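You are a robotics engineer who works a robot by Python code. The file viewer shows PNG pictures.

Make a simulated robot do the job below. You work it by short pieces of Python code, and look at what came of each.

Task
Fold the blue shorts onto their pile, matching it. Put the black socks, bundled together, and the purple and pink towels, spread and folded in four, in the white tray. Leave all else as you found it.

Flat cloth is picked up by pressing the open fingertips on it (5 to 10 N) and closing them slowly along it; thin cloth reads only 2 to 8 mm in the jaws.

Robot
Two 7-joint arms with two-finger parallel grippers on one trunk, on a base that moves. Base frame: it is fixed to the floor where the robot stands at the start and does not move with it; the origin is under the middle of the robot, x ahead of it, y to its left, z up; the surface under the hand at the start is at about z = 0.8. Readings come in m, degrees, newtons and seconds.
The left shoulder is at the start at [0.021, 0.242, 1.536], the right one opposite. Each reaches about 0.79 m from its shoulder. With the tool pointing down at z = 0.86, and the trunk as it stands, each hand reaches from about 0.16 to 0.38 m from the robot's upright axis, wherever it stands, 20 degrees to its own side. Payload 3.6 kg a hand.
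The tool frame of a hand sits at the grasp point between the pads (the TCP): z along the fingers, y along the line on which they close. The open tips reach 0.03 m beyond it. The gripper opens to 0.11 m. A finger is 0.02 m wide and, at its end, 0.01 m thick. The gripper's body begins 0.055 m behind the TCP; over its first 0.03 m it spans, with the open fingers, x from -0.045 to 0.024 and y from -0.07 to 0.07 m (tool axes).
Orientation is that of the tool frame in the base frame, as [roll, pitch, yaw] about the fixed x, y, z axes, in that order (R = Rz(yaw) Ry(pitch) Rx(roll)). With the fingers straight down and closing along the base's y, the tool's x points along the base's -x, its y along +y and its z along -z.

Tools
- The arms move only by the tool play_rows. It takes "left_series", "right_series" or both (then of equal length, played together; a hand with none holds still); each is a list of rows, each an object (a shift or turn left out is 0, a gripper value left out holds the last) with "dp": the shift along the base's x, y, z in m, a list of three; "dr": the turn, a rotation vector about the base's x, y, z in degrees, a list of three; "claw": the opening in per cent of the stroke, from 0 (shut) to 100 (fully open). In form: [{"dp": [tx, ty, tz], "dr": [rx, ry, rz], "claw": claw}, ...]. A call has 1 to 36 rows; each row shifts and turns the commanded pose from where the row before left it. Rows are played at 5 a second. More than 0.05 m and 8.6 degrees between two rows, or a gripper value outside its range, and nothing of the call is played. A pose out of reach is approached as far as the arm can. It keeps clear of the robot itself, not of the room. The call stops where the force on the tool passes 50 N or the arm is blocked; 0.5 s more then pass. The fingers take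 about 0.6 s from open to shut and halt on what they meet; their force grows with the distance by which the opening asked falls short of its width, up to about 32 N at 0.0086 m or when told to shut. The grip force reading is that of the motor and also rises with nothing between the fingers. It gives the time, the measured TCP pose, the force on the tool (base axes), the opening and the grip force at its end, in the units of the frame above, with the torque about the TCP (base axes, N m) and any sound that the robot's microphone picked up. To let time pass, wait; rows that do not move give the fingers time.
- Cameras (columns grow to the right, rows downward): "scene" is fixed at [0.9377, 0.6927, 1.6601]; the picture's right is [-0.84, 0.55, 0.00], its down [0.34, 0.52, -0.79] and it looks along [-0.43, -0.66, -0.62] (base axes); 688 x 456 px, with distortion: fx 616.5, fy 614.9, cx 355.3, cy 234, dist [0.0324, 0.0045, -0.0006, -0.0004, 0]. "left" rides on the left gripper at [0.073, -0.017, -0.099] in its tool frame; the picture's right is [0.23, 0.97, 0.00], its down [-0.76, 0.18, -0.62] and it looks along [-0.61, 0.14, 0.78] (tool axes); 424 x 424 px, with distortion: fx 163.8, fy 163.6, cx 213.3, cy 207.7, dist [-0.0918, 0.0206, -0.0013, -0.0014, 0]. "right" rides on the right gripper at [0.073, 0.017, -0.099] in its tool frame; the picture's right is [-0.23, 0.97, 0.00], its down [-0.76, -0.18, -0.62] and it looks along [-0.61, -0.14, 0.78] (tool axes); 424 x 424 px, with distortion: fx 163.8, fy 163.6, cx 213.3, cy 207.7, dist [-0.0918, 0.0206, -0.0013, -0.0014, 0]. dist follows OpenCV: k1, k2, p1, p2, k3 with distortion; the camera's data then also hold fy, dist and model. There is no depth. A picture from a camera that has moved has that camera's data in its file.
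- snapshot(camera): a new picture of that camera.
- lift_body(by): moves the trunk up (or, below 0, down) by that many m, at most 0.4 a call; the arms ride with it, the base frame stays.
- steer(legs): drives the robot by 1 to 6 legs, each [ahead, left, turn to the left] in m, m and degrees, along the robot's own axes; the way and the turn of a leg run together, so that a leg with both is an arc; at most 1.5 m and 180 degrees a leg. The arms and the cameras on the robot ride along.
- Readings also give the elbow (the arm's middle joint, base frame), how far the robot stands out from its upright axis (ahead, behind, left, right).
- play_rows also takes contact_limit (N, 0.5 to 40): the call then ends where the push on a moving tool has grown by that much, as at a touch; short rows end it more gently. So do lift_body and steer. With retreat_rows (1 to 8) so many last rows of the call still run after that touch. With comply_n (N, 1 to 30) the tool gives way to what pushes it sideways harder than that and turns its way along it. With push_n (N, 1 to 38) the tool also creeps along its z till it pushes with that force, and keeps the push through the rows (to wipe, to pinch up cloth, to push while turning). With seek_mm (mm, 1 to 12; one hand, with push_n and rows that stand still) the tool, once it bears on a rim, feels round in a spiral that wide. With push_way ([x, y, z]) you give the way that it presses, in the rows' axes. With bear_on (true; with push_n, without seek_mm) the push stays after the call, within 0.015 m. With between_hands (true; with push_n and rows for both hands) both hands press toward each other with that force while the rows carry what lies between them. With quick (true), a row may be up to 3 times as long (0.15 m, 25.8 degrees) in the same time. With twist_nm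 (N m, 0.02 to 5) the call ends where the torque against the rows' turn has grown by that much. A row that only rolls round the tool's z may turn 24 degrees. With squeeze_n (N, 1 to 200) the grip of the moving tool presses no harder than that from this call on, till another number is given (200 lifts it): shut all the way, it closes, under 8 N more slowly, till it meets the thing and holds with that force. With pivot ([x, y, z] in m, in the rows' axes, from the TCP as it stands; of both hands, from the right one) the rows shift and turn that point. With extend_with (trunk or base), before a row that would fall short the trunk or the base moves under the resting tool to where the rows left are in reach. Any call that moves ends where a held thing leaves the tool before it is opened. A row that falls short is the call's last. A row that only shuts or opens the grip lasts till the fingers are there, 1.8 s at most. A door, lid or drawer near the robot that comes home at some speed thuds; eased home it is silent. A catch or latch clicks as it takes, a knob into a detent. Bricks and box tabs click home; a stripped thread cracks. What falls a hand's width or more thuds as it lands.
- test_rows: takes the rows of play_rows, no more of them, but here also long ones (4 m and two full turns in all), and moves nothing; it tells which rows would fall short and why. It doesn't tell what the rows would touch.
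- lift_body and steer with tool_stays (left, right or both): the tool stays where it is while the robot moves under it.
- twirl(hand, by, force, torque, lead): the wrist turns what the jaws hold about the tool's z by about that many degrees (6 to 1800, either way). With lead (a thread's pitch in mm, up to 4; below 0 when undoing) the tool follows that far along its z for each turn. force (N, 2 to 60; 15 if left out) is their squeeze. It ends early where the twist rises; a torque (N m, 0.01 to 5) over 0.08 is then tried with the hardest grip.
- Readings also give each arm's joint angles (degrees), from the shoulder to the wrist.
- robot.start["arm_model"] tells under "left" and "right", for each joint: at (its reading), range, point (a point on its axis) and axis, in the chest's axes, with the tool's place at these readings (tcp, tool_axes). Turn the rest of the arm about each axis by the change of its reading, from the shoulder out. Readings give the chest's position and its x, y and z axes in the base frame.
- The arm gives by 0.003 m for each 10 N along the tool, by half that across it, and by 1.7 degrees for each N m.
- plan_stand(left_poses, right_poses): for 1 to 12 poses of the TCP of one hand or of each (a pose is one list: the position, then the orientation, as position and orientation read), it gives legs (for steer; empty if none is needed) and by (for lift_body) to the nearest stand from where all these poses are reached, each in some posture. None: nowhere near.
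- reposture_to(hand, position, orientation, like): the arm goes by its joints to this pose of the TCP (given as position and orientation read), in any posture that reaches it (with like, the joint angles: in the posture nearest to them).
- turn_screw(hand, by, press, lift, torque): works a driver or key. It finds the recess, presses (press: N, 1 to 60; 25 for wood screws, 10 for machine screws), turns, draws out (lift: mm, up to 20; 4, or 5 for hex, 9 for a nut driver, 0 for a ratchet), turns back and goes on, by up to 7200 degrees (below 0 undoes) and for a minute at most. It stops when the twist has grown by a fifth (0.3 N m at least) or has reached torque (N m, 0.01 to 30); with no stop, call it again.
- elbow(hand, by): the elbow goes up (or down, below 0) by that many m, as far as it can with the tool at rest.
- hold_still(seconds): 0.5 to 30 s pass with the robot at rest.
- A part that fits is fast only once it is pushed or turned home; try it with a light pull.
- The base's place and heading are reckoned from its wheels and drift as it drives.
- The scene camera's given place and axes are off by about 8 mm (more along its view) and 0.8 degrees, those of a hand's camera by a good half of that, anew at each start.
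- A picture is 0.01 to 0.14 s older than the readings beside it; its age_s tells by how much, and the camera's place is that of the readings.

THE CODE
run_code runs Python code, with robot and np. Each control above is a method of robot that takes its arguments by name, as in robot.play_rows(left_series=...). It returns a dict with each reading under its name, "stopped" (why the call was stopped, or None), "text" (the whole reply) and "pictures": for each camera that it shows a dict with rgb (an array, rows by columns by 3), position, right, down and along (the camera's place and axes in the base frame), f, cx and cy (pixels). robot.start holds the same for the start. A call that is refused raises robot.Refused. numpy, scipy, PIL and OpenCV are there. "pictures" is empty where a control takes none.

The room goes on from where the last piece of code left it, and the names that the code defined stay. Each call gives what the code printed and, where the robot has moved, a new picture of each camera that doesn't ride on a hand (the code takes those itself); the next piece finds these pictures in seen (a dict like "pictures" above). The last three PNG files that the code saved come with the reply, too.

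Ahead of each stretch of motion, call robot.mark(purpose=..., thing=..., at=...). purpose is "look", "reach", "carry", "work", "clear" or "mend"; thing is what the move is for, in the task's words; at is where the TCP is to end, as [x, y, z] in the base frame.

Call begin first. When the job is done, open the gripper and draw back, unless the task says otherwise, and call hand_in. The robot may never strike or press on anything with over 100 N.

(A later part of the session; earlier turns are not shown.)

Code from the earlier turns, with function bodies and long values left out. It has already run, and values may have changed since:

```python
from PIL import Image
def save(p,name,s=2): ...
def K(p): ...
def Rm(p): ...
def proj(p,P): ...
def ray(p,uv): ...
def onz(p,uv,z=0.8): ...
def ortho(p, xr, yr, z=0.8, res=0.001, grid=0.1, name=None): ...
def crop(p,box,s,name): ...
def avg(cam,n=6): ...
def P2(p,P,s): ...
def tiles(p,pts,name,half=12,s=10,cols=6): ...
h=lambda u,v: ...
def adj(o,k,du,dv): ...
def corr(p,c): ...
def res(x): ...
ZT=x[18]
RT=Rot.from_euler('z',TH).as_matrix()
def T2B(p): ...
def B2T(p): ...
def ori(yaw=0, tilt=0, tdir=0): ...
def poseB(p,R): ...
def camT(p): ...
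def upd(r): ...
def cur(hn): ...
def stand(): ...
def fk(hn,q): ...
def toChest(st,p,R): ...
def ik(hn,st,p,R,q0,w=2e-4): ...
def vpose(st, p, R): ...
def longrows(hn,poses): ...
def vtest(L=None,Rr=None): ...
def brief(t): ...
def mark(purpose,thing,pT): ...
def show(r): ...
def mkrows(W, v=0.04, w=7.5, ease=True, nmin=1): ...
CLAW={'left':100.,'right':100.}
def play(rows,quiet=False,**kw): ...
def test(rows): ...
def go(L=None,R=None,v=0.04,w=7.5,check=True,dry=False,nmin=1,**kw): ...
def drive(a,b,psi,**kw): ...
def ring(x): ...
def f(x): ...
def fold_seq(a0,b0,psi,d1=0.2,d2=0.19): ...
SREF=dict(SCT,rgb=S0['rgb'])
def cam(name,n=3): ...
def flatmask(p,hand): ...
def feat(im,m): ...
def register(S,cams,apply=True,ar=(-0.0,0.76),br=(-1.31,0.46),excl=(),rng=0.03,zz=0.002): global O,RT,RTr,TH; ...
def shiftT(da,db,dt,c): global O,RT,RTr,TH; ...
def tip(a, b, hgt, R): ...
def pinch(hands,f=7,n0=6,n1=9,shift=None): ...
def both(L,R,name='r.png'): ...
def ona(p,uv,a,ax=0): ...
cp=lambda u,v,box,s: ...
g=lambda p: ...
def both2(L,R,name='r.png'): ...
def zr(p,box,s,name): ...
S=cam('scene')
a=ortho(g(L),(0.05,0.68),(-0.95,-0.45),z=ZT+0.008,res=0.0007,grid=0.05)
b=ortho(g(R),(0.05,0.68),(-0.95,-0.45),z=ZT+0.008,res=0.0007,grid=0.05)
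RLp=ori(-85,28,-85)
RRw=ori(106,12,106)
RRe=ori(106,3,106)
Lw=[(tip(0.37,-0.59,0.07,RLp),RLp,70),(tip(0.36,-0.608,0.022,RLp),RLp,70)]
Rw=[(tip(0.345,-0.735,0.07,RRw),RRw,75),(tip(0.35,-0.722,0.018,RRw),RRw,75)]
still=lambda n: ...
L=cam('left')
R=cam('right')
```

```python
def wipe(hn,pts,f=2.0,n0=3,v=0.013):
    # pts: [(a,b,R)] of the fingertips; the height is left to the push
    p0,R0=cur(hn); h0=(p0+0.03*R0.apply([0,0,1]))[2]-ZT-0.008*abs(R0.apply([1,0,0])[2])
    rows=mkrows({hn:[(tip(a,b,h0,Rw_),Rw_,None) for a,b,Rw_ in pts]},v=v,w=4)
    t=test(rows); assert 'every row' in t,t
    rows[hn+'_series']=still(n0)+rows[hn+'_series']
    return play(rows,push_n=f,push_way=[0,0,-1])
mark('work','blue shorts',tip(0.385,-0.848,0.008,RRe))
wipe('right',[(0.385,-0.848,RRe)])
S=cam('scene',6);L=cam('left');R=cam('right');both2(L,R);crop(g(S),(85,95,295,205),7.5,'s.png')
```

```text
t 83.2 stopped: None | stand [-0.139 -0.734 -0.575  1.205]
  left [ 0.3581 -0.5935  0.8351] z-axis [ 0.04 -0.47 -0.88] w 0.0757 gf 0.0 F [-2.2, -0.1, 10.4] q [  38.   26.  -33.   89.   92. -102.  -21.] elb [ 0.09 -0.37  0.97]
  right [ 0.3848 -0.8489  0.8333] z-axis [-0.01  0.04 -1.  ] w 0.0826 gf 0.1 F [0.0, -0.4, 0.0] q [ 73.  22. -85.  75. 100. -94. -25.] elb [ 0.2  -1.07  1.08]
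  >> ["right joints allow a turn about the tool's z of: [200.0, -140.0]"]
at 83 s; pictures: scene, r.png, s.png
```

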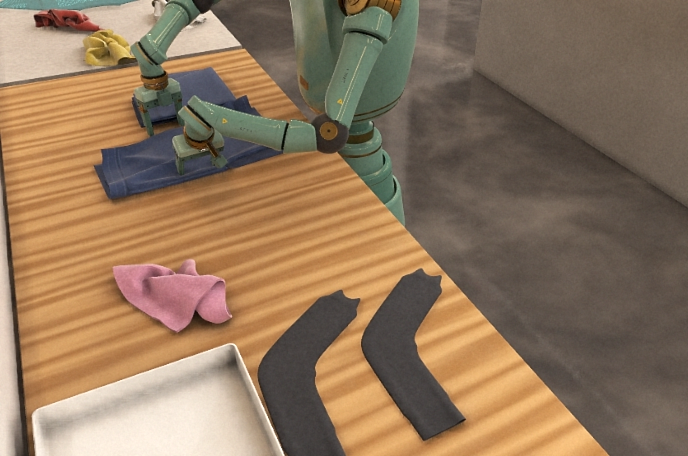

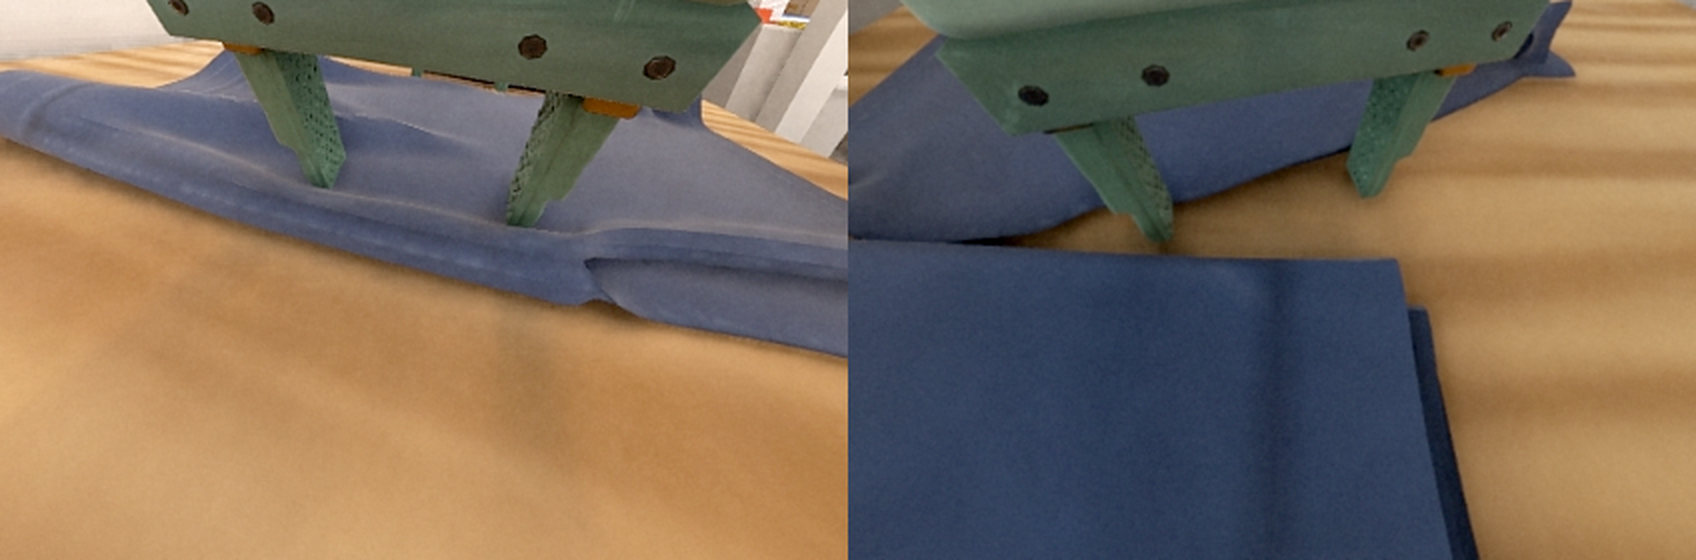

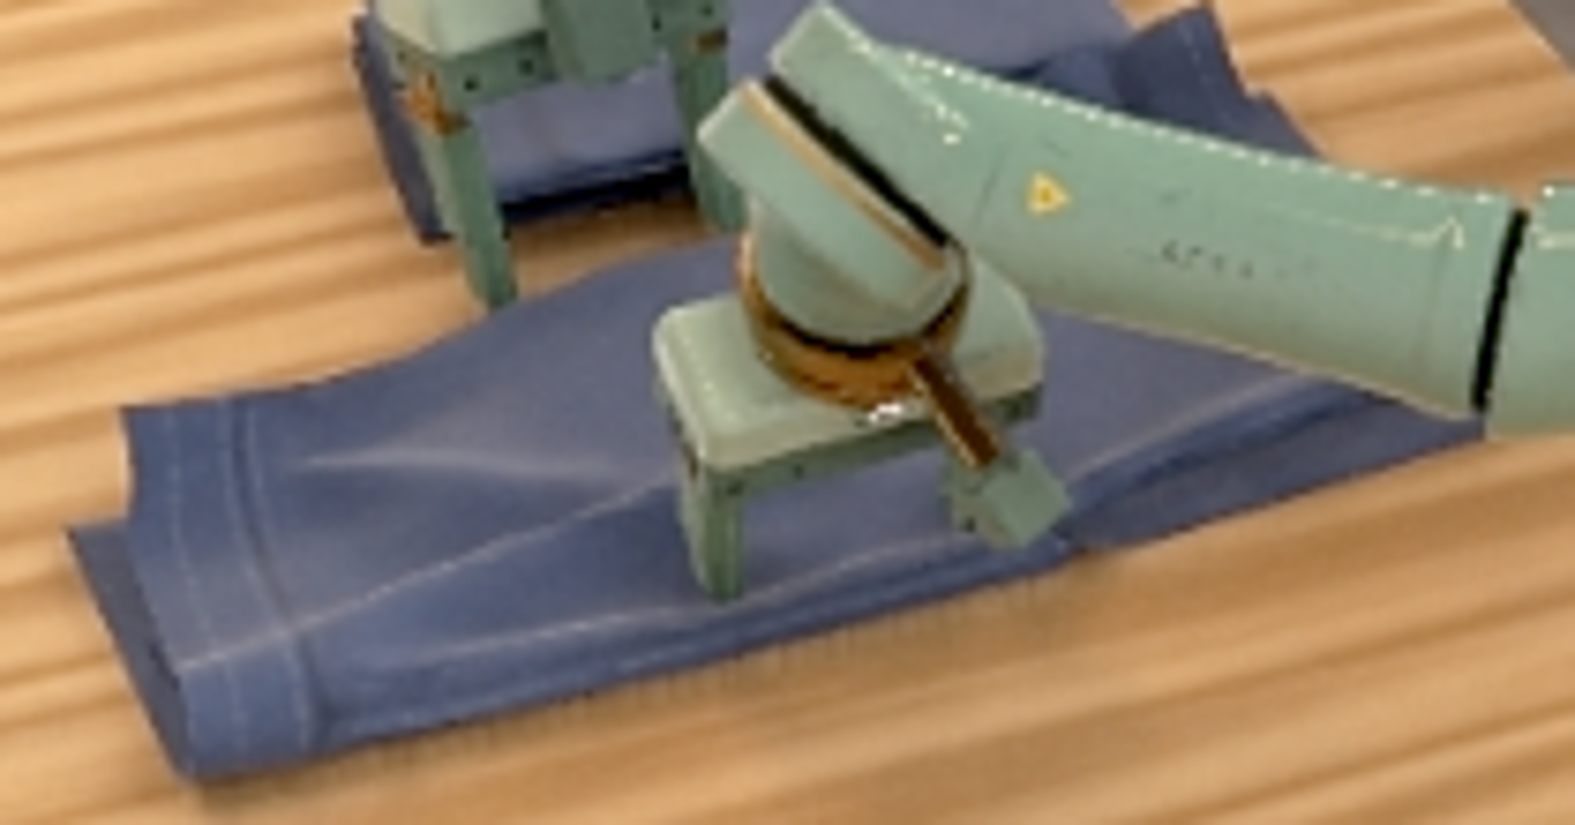

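```python
def tri(obs):
    A=np.zeros((3,3));b=np.zeros(3);rs=[]
    for p,uv in obs:
        d=ray(p,[uv])[0]; M=np.eye(3)-np.outer(d,d); A+=M;b+=M@p['position'];rs.append((M,p['position']))
    X=np.linalg.solve(A,b); return X,[round(float(np.linalg.norm(M@(X-o))),4) for M,o in rs]
b2=lambda u,v:(423.5-((u%848)+.5)/2,279.5-(v+.5)/2)   # from the both2 picture
sc=lambda u,v:cp(u,v,(0,0),5)
print(tri([(SREF,sc(735,615)),(R,b2(1397,260))]))
print(tri([(SREF,sc(707,636)),(R,b2(1428,310))]))
for z in (0.825,0.83,0.835):
    print(z,'\n',onz(SREF,[sc(735,612),sc(668,470),sc(1184,507),sc(1057,337),sc(762,382),sc(765,440)],z))
print(onz(SREF,[sc(707,636),sc(1165,543)],0.80))
ortho(g(SREF),(0.1,0.5),(-1.25,-0.82),z=0.829,res=0.0005,grid=0.05,name='s.png');
ortho(g(R),(0.1,0.65),(-1.1,-0.6),z=0.805,res=0.0006,grid=0.05,name='r.png');
```

```text
(array([ 0.4287, -0.8787,  0.8178]), [0.0027, 0.0027])
(array([ 0.4437, -0.8912,  0.8018]), [0.0016, 0.0016])
0.825 
 [[ 0.427  -0.866   0.825 ]
 [ 0.4264 -1.061   0.825 ]
 [ 0.1624 -0.886   0.825 ]
 [ 0.1623 -1.1544  0.825 ]
 [ 0.3494 -1.1632  0.825 ]
 [ 0.3655 -1.0786  0.825 ]]
0.83 
 [[ 0.428  -0.8562  0.83  ]
 [ 0.4274 -1.05    0.83  ]
 [ 0.165  -0.8761  0.83  ]
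 [ 0.1649 -1.1429  0.83  ]
 [ 0.3509 -1.1516  0.83  ]
 [ 0.3669 -1.0675  0.83  ]]
0.835 
 [[ 0.429  -0.8464  0.835 ]
 [ 0.4284 -1.039   0.835 ]
 [ 0.1676 -0.8661  0.835 ]
 [ 0.1675 -1.1314  0.835 ]
 [ 0.3523 -1.1401  0.835 ]
 [ 0.3683 -1.0564  0.835 ]]
[[ 0.442  -0.8932  0.8   ]
 [ 0.1743 -0.8949  0.8   ]]
at 83 s; pictures: s.png, r.png
```

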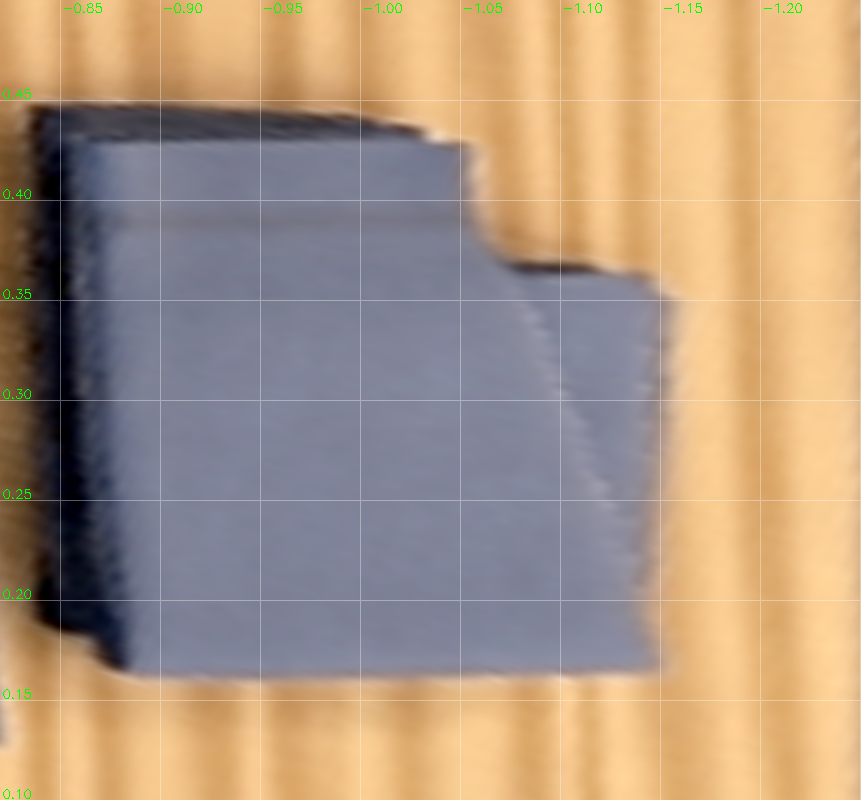

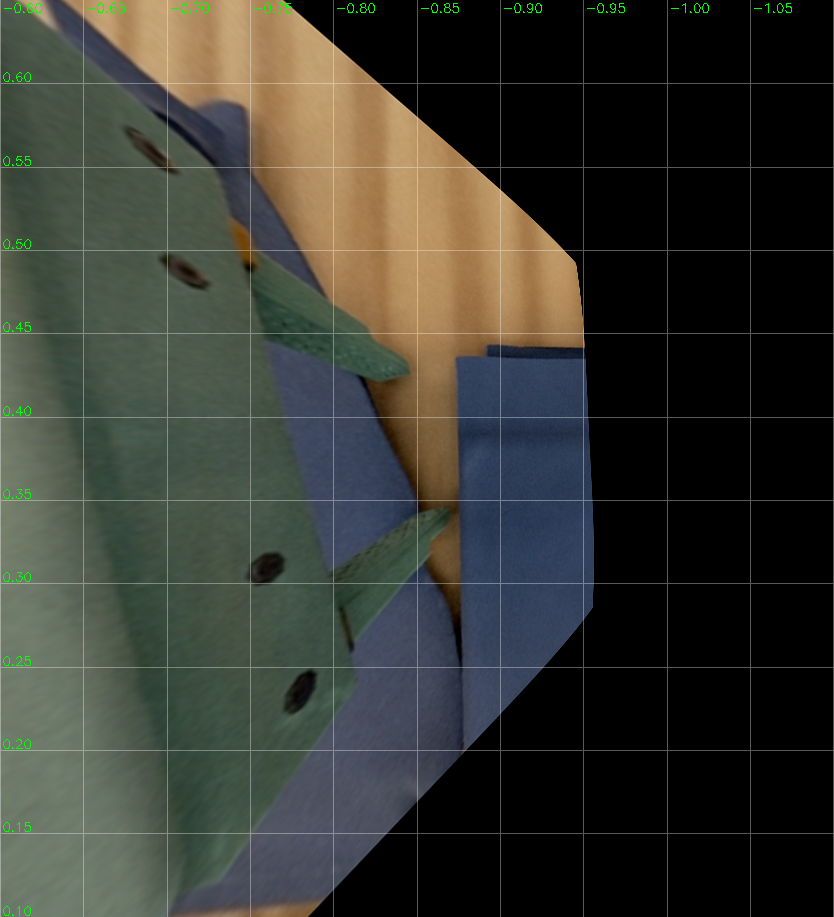

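```python
RLx=ori(-87); RRx=ori(93)
pl,Rl=cur('left');pr,Rr_=cur('right')
Lw=[(pl+[-0.005,0,0.025],Rl,None),(tip(0.315,-0.612,0.042,RLx),RLx,60),(tip(0.303,-0.613,0.022,RLx),RLx,60)]
Rw=[(pr+[0,0,0.035],Rr_,None),(tip(0.335,-0.825,0.048,RRx),RRx,60),(tip(0.314,-0.817,0.022,RRx),RRx,60)]
mark('reach','blue shorts',Rw[-1][0])
go(L=Lw,R=Rw,v=0.025,w=6)
S=cam('scene',6);L=cam('left');R=cam('right');both2(L,R);crop(g(S),(85,75,305,205),7,'s.png')
a=ortho(g(L),(0.05,0.68),(-0.95,-0.45),z=ZT+0.008,res=0.0007,grid=0.05);b=ortho(g(R),(0.05,0.68),(-0.95,-0.45),z=ZT+0.008,res=0.0007,grid=0.05)
Image.fromarray(np.hstack([a,b])).save('l.png')
```

```text
t 85.5 stopped: None | stand [-0.139 -0.734 -0.575  1.205]
  left [ 0.3028 -0.6136  0.8443] z-axis [ 0.  0. -1.] w 0.0676 gf 0.0 F [-0.2, -0.2, 0.0] q [  48.   25.  -56.  101.   94. -129.   17.] elb [ 0.13 -0.39  0.99]
  right [ 0.3146 -0.8175  0.848 ] z-axis [ 0.  0. -1.] w 0.0661 gf 0.1 F [0.2, -0.3, 0.0] q [ 76.  24. -91.  94.  99. -98.   8.] elb [ 0.2  -1.08  1.09]
  >> ["left joints allow a turn about the tool's z of: [190.0, -150.0]", "right joints allow a turn about the tool's z of: [170.0, -180.0]"]
at 85 s; pictures: scene, r.png, s.png, l.png
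```

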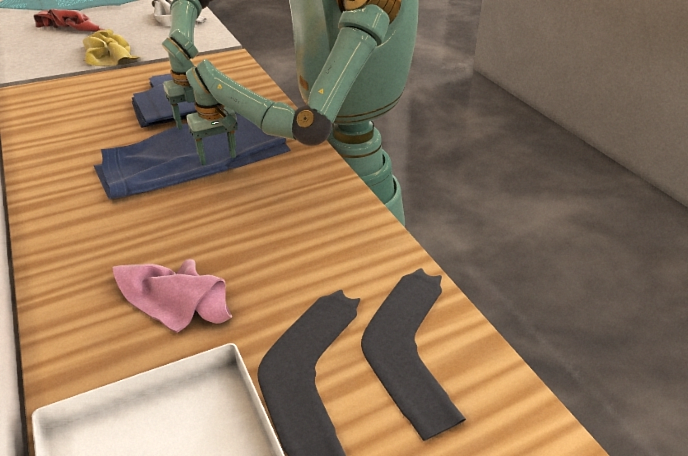

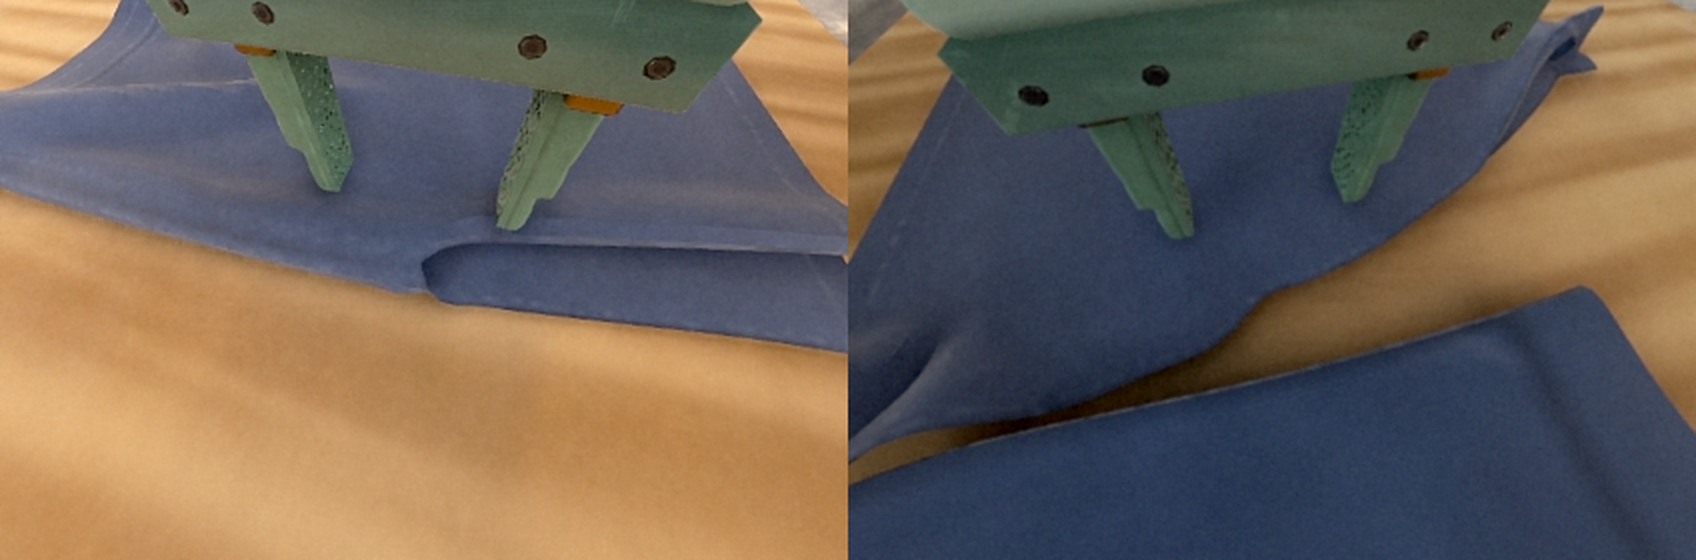

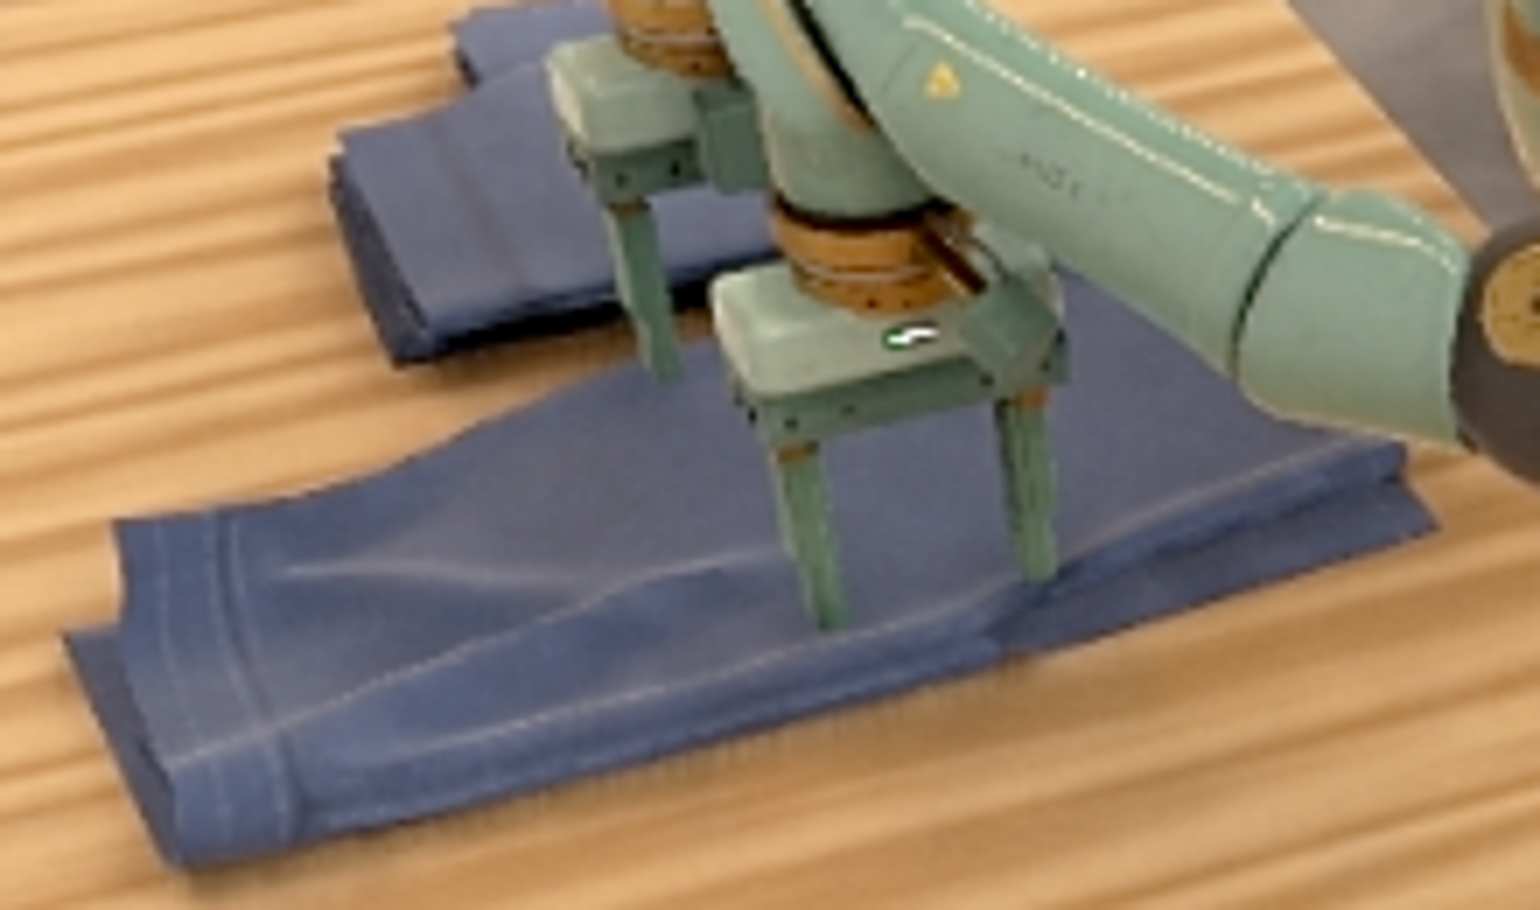

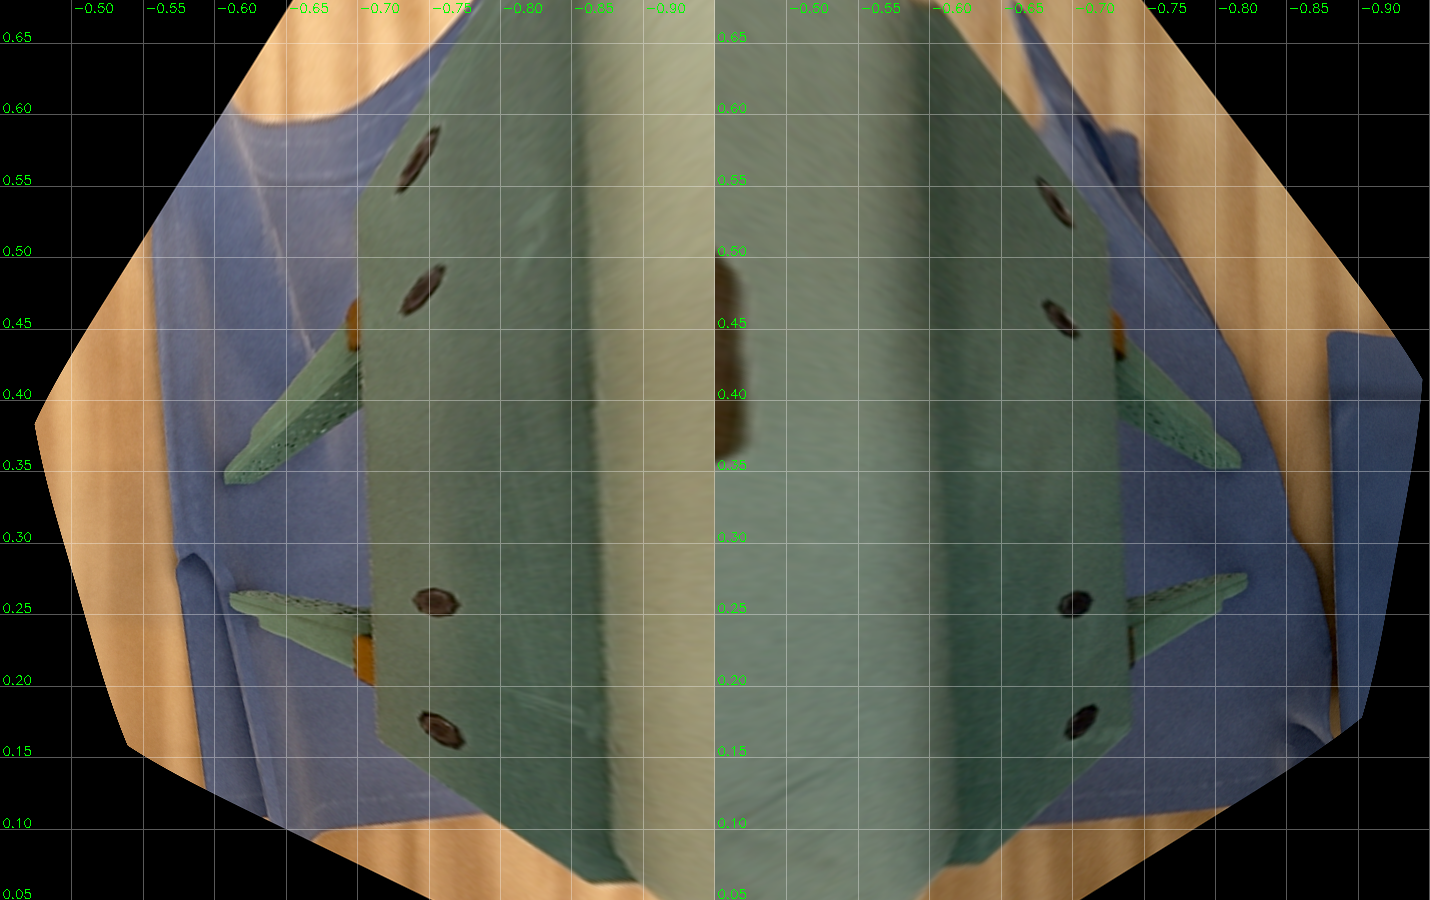

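```python
def pinch(hands,f=7,n0=5,n1=9,shift=None,pre=None):
    rows={}
    for hn in hands:
        c0=CLAW[hn]; sh=np.zeros(3) if not shift or hn not in shift else RT@np.array(shift[hn],float)/n1
        r0=still(n0)
        if pre and hn in pre: r0[0]={'dp':[float(v) for v in RT@np.array(pre[hn],float)]}
        rows[hn+'_series']=r0+[{'dp':[float(v) for v in sh+[0,0,0]],'claw':float(max(0,c0*(1-(i+1)/n1)))} for i in range(n1)]+still(2)
    return play(rows,push_n=f,push_way=[0,0,-1])
mark('work','blue shorts',tip(0.314,-0.817,0.007,RRx))
r=pinch(['left','right'],f=10,pre={'left':[0.002,-0.008,0]})
S=cam('scene',6);L=cam('left');R=cam('right');both2(L,R);crop(g(S),(85,75,305,205),7,'s.png')
```

```text
t 89.2 stopped: None | stand [-0.139 -0.734 -0.575  1.205]
  left [ 0.3048 -0.6221  0.8352] z-axis [ 0. -0. -1.] w 0.009 gf 32.6 F [-0.3, -1.3, 9.5] q [  48.   24.  -56.   98.   91. -127.   15.] elb [ 0.13 -0.39  0.99]
  right [ 0.315  -0.8163  0.835 ] z-axis [ 0.01  0.01 -1.  ] w 0.0116 gf 31.4 F [1.1, 0.4, 9.6] q [ 74.  23. -91.  92.  96. -96.   7.] elb [ 0.2  -1.07  1.08]
  >> ["left joints allow a turn about the tool's z of: [180.0, -150.0]", "right joints allow a turn about the tool's z of: [170.0, -180.0]"]
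at 89 s; pictures: scene, r.png, s.png
```

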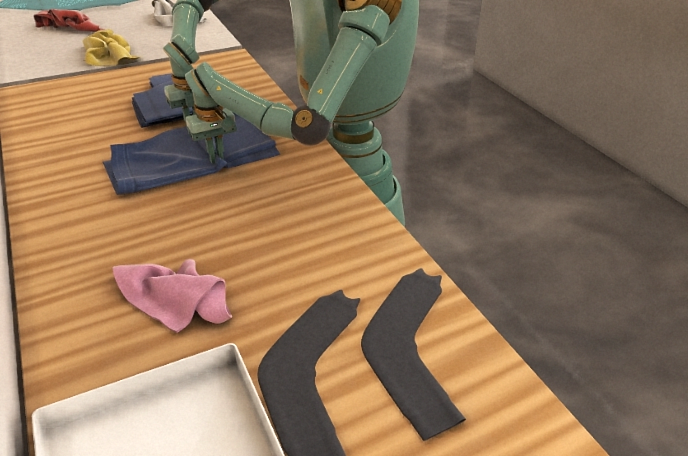

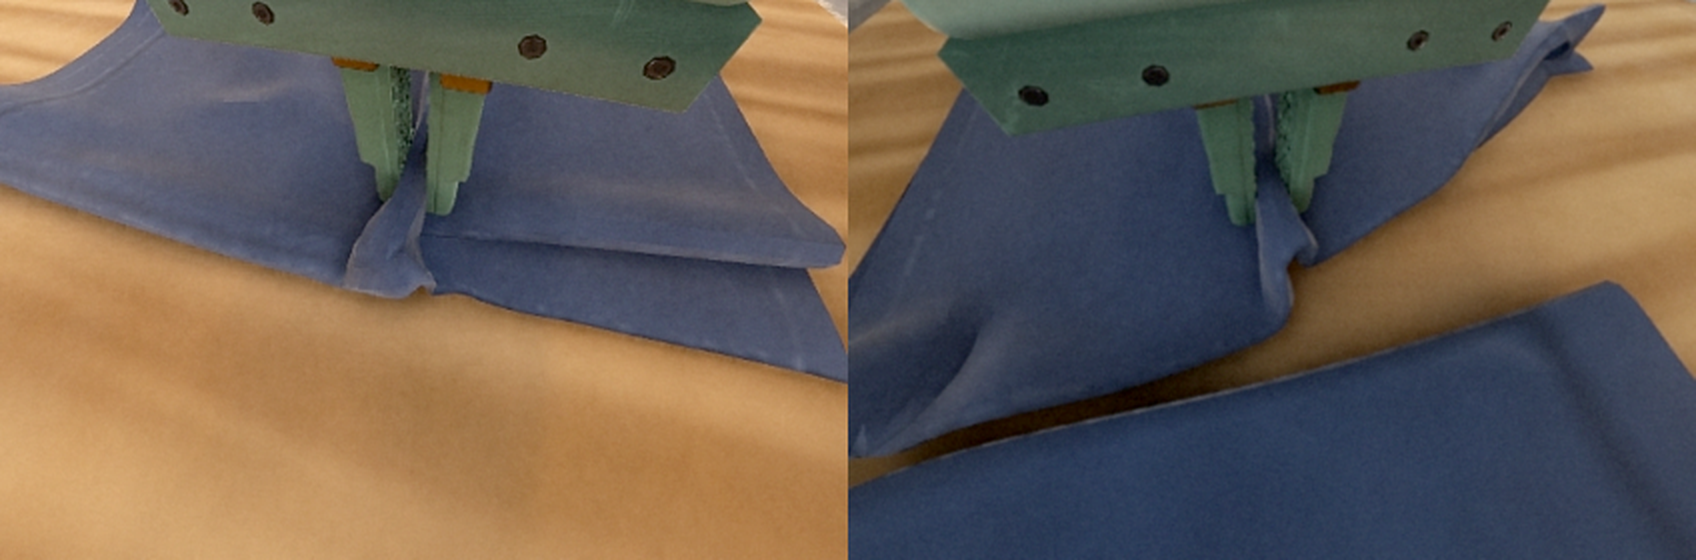

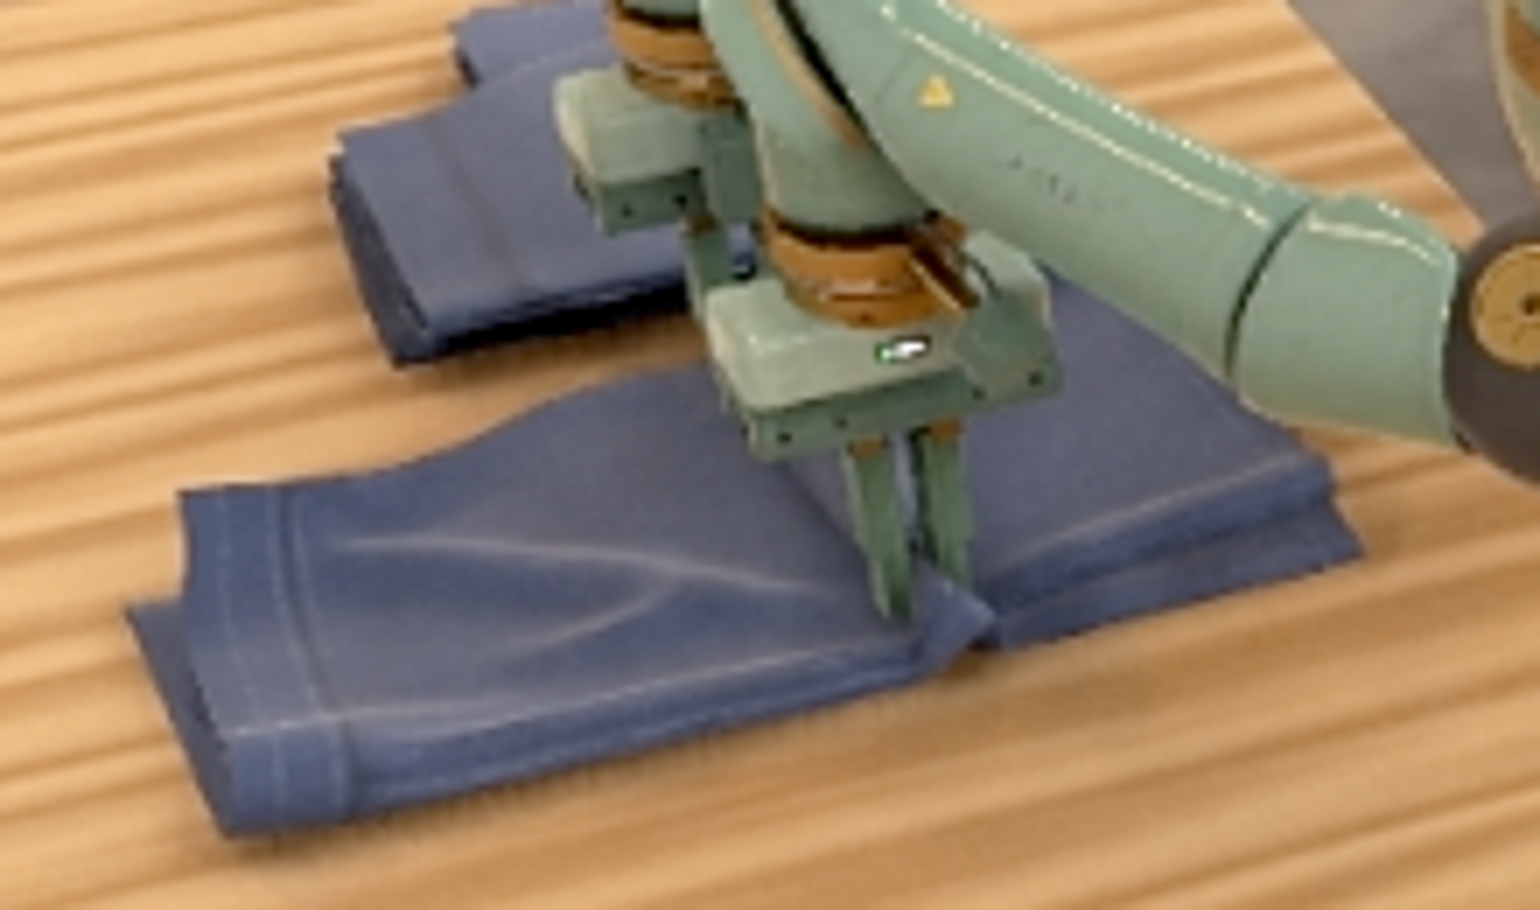

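```python
def tipc(a,b,z,R): return np.array([a,b,z])-0.03*R.apply([0,0,1])
def lay_seq(a0,b0,aS=0.46):
    s0=stand(); st=(a0,b0,0,s0[3]); Lw=[];Rw=[]
    for W,yw,bb,b1 in((Lw,-90,-0.622,-0.935),(Rw,90,-0.816,-1.128)):
        W.append((s0,tipc(0.33,bb,1.03,ori(yw,15,0)),ori(yw,15,0)))
        for a,z,t in [(aS,1.11,45),(aS-0.03,1.04,50),(0.33,0.93,55),(0.24,0.87,55),(0.185,0.842,52)]:
            W.append((st,tipc(a,b1,z,ori(yw,t,0)),ori(yw,t,0)))
    return Lw,Rw
for a0 in(-0.2,-0.23,-0.26):
    for aS in (0.46,0.5): print(a0,aS,brief(vtest(*lay_seq(a0,-1.03,aS))))
```

```text
-0.2 0.46 every row is in reach
-0.2 0.5 every row is in reach
-0.23 0.46 every row is in reach
-0.23 0.5 every row is in reach
-0.26 0.46 every row is in reach
-0.26 0.5 every row is in reach
at 89 s; pictures: scene
```

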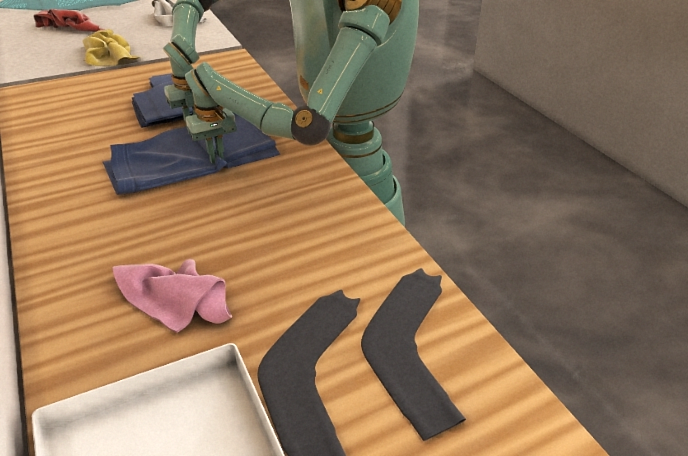

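```python
def pair(a,z,t,bl,br,claw=None):
    return (tipc(a,bl,z,ori(-90,t,0)),ori(-90,t,0),claw),(tipc(a,br,z,ori(90,t,0)),ori(90,t,0),claw)
W=[pair(0.311,0.87,0,-0.622,-0.816),pair(0.335,1.02,15,-0.622,-0.816),pair(0.47,1.125,42,-0.63,-0.825)]
mark('carry','blue shorts',W[-1][1][0])
go(L=[w[0] for w in W],R=[w[1] for w in W],v=0.028,w=6)
S=cam('scene',6);L=cam('left');R=cam('right');both(L,R);crop(g(S),(30,0,330,220),5,'s.png')
```

```text
t 92.7 stopped: None | stand [-0.139 -0.734 -0.575  1.205]
  left [ 0.4507 -0.629   1.143 ] z-axis [ 0.67  0.01 -0.74] w 0.0084 gf 32.5 F [0.0, -0.6, -1.1] q [  80.   20.  -51.  101.   84. -132.   12.] elb [ 0.22 -0.41  1.13]
  right [ 0.45   -0.8258  1.1421] z-axis [ 0.66 -0.   -0.75] w 0.0101 gf 26.3 F [0.0, -0.4, 0.0] q [ 103.   26.  -82.   99.   90. -105.   14.] elb [ 0.21 -1.09  1.23]
  >> ["left joints allow a turn about the tool's z of: [180.0, -200.0]", "right joints allow a turn about the tool's z of: [150.0, -180.0]"]
at 94 s; pictures: scene, r.png, s.png
```

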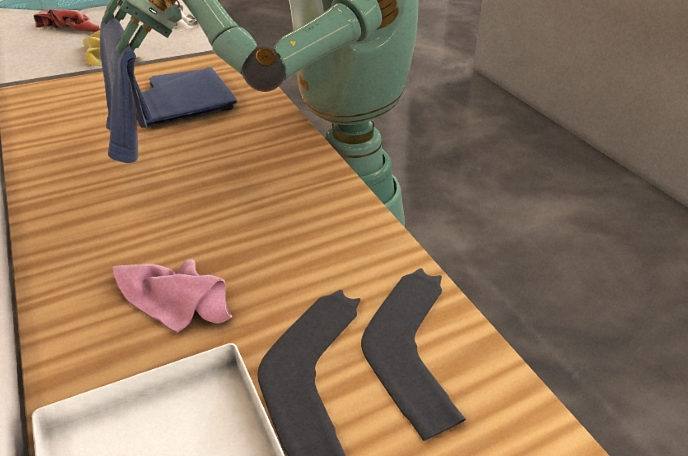

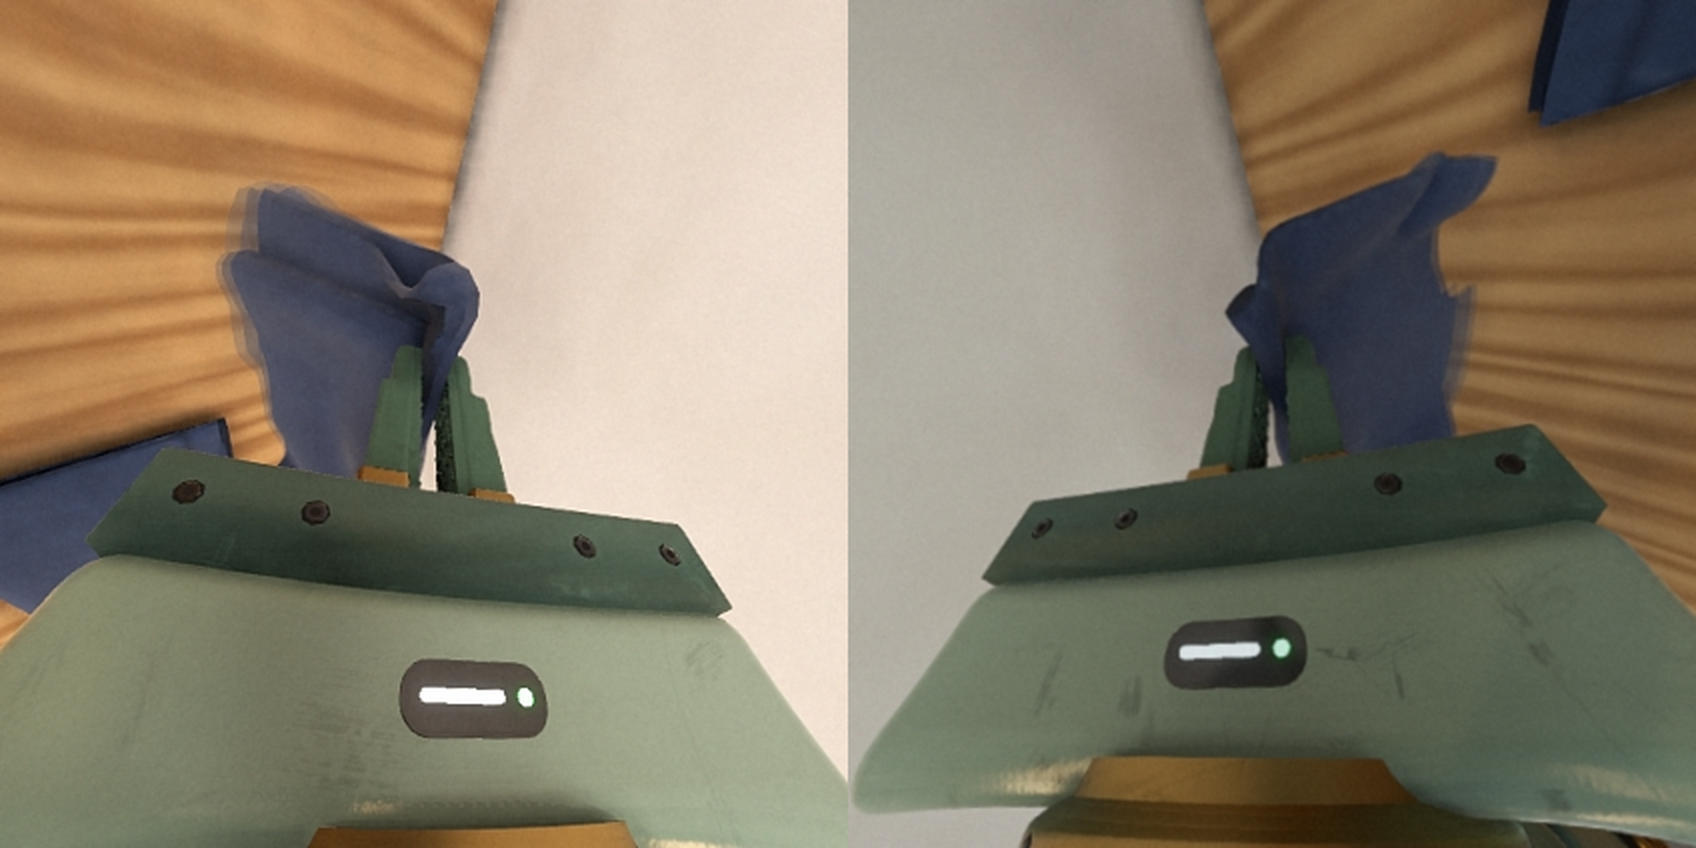

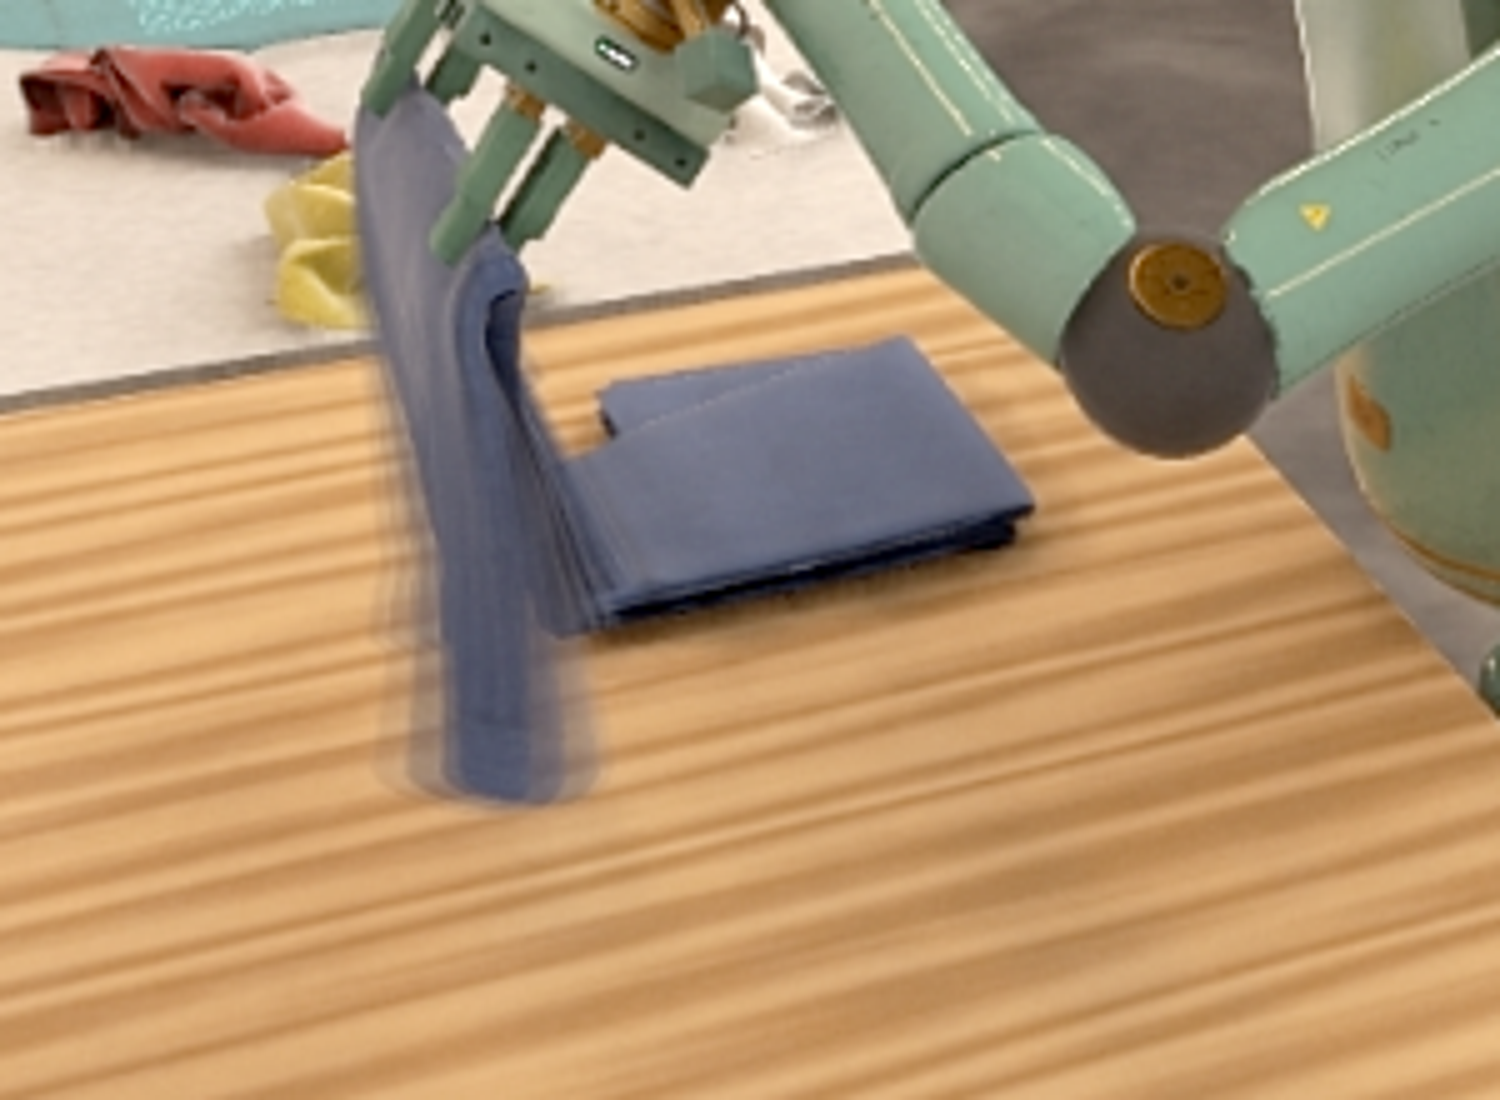

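```python
ok=[a0 for a0 in(-0.15,-0.17,-0.19) if 'every' in vtest(*[w[1:] for w in lay_seq(a0,-1.03,0.48)])]; print(ok)
a0=(ok[0]-0.015) if ok else -0.21
mark('carry','blue shorts',[0.44,-1.12,1.14])
r=drive(a0,-1.025,0)
S=cam('scene');L=cam('left',1);R=cam('right',1)
register(SREF,{'left':L,'right':R},apply=False,excl=[(0.05,0.62,-0.9,-0.2)])
both(L,R)
a=ortho(g(L),(0.0,0.8),(-1.4,-0.7),z=0.82,res=0.001,grid=0.05);b=ortho(g(R),(0.0,0.8),(-1.7,-0.8),z=0.82,res=0.001,grid=0.05)
Image.fromarray(np.hstack([a,b])).save('l.png')
```

```text
[-0.19]
t 98.9 stopped: None | stand [-0.209 -1.019  0.125  1.205]
  left [ 0.3827 -0.9068  1.1432] z-axis [ 0.67  0.02 -0.74] w 0.0084 gf 32.0 F [-0.3, -1.1, -1.0] q [  80.   20.  -52.  101.   84. -132.   12.] elb [ 0.15 -0.69  1.13]
  right [ 0.3844 -1.1033  1.1419] z-axis [ 0.66  0.01 -0.75] w 0.0101 gf 26.3 F [-0.4, -0.9, 0.0] q [ 103.   26.  -82.   99.   90. -105.   14.] elb [ 0.15 -1.37  1.23]
register: da -0.0221 db -0.0136 dpsi -0.71 about [ 0.6119 -1.0457] ncc 0.38 15596
at 100 s; pictures: scene, r.png, l.png
```

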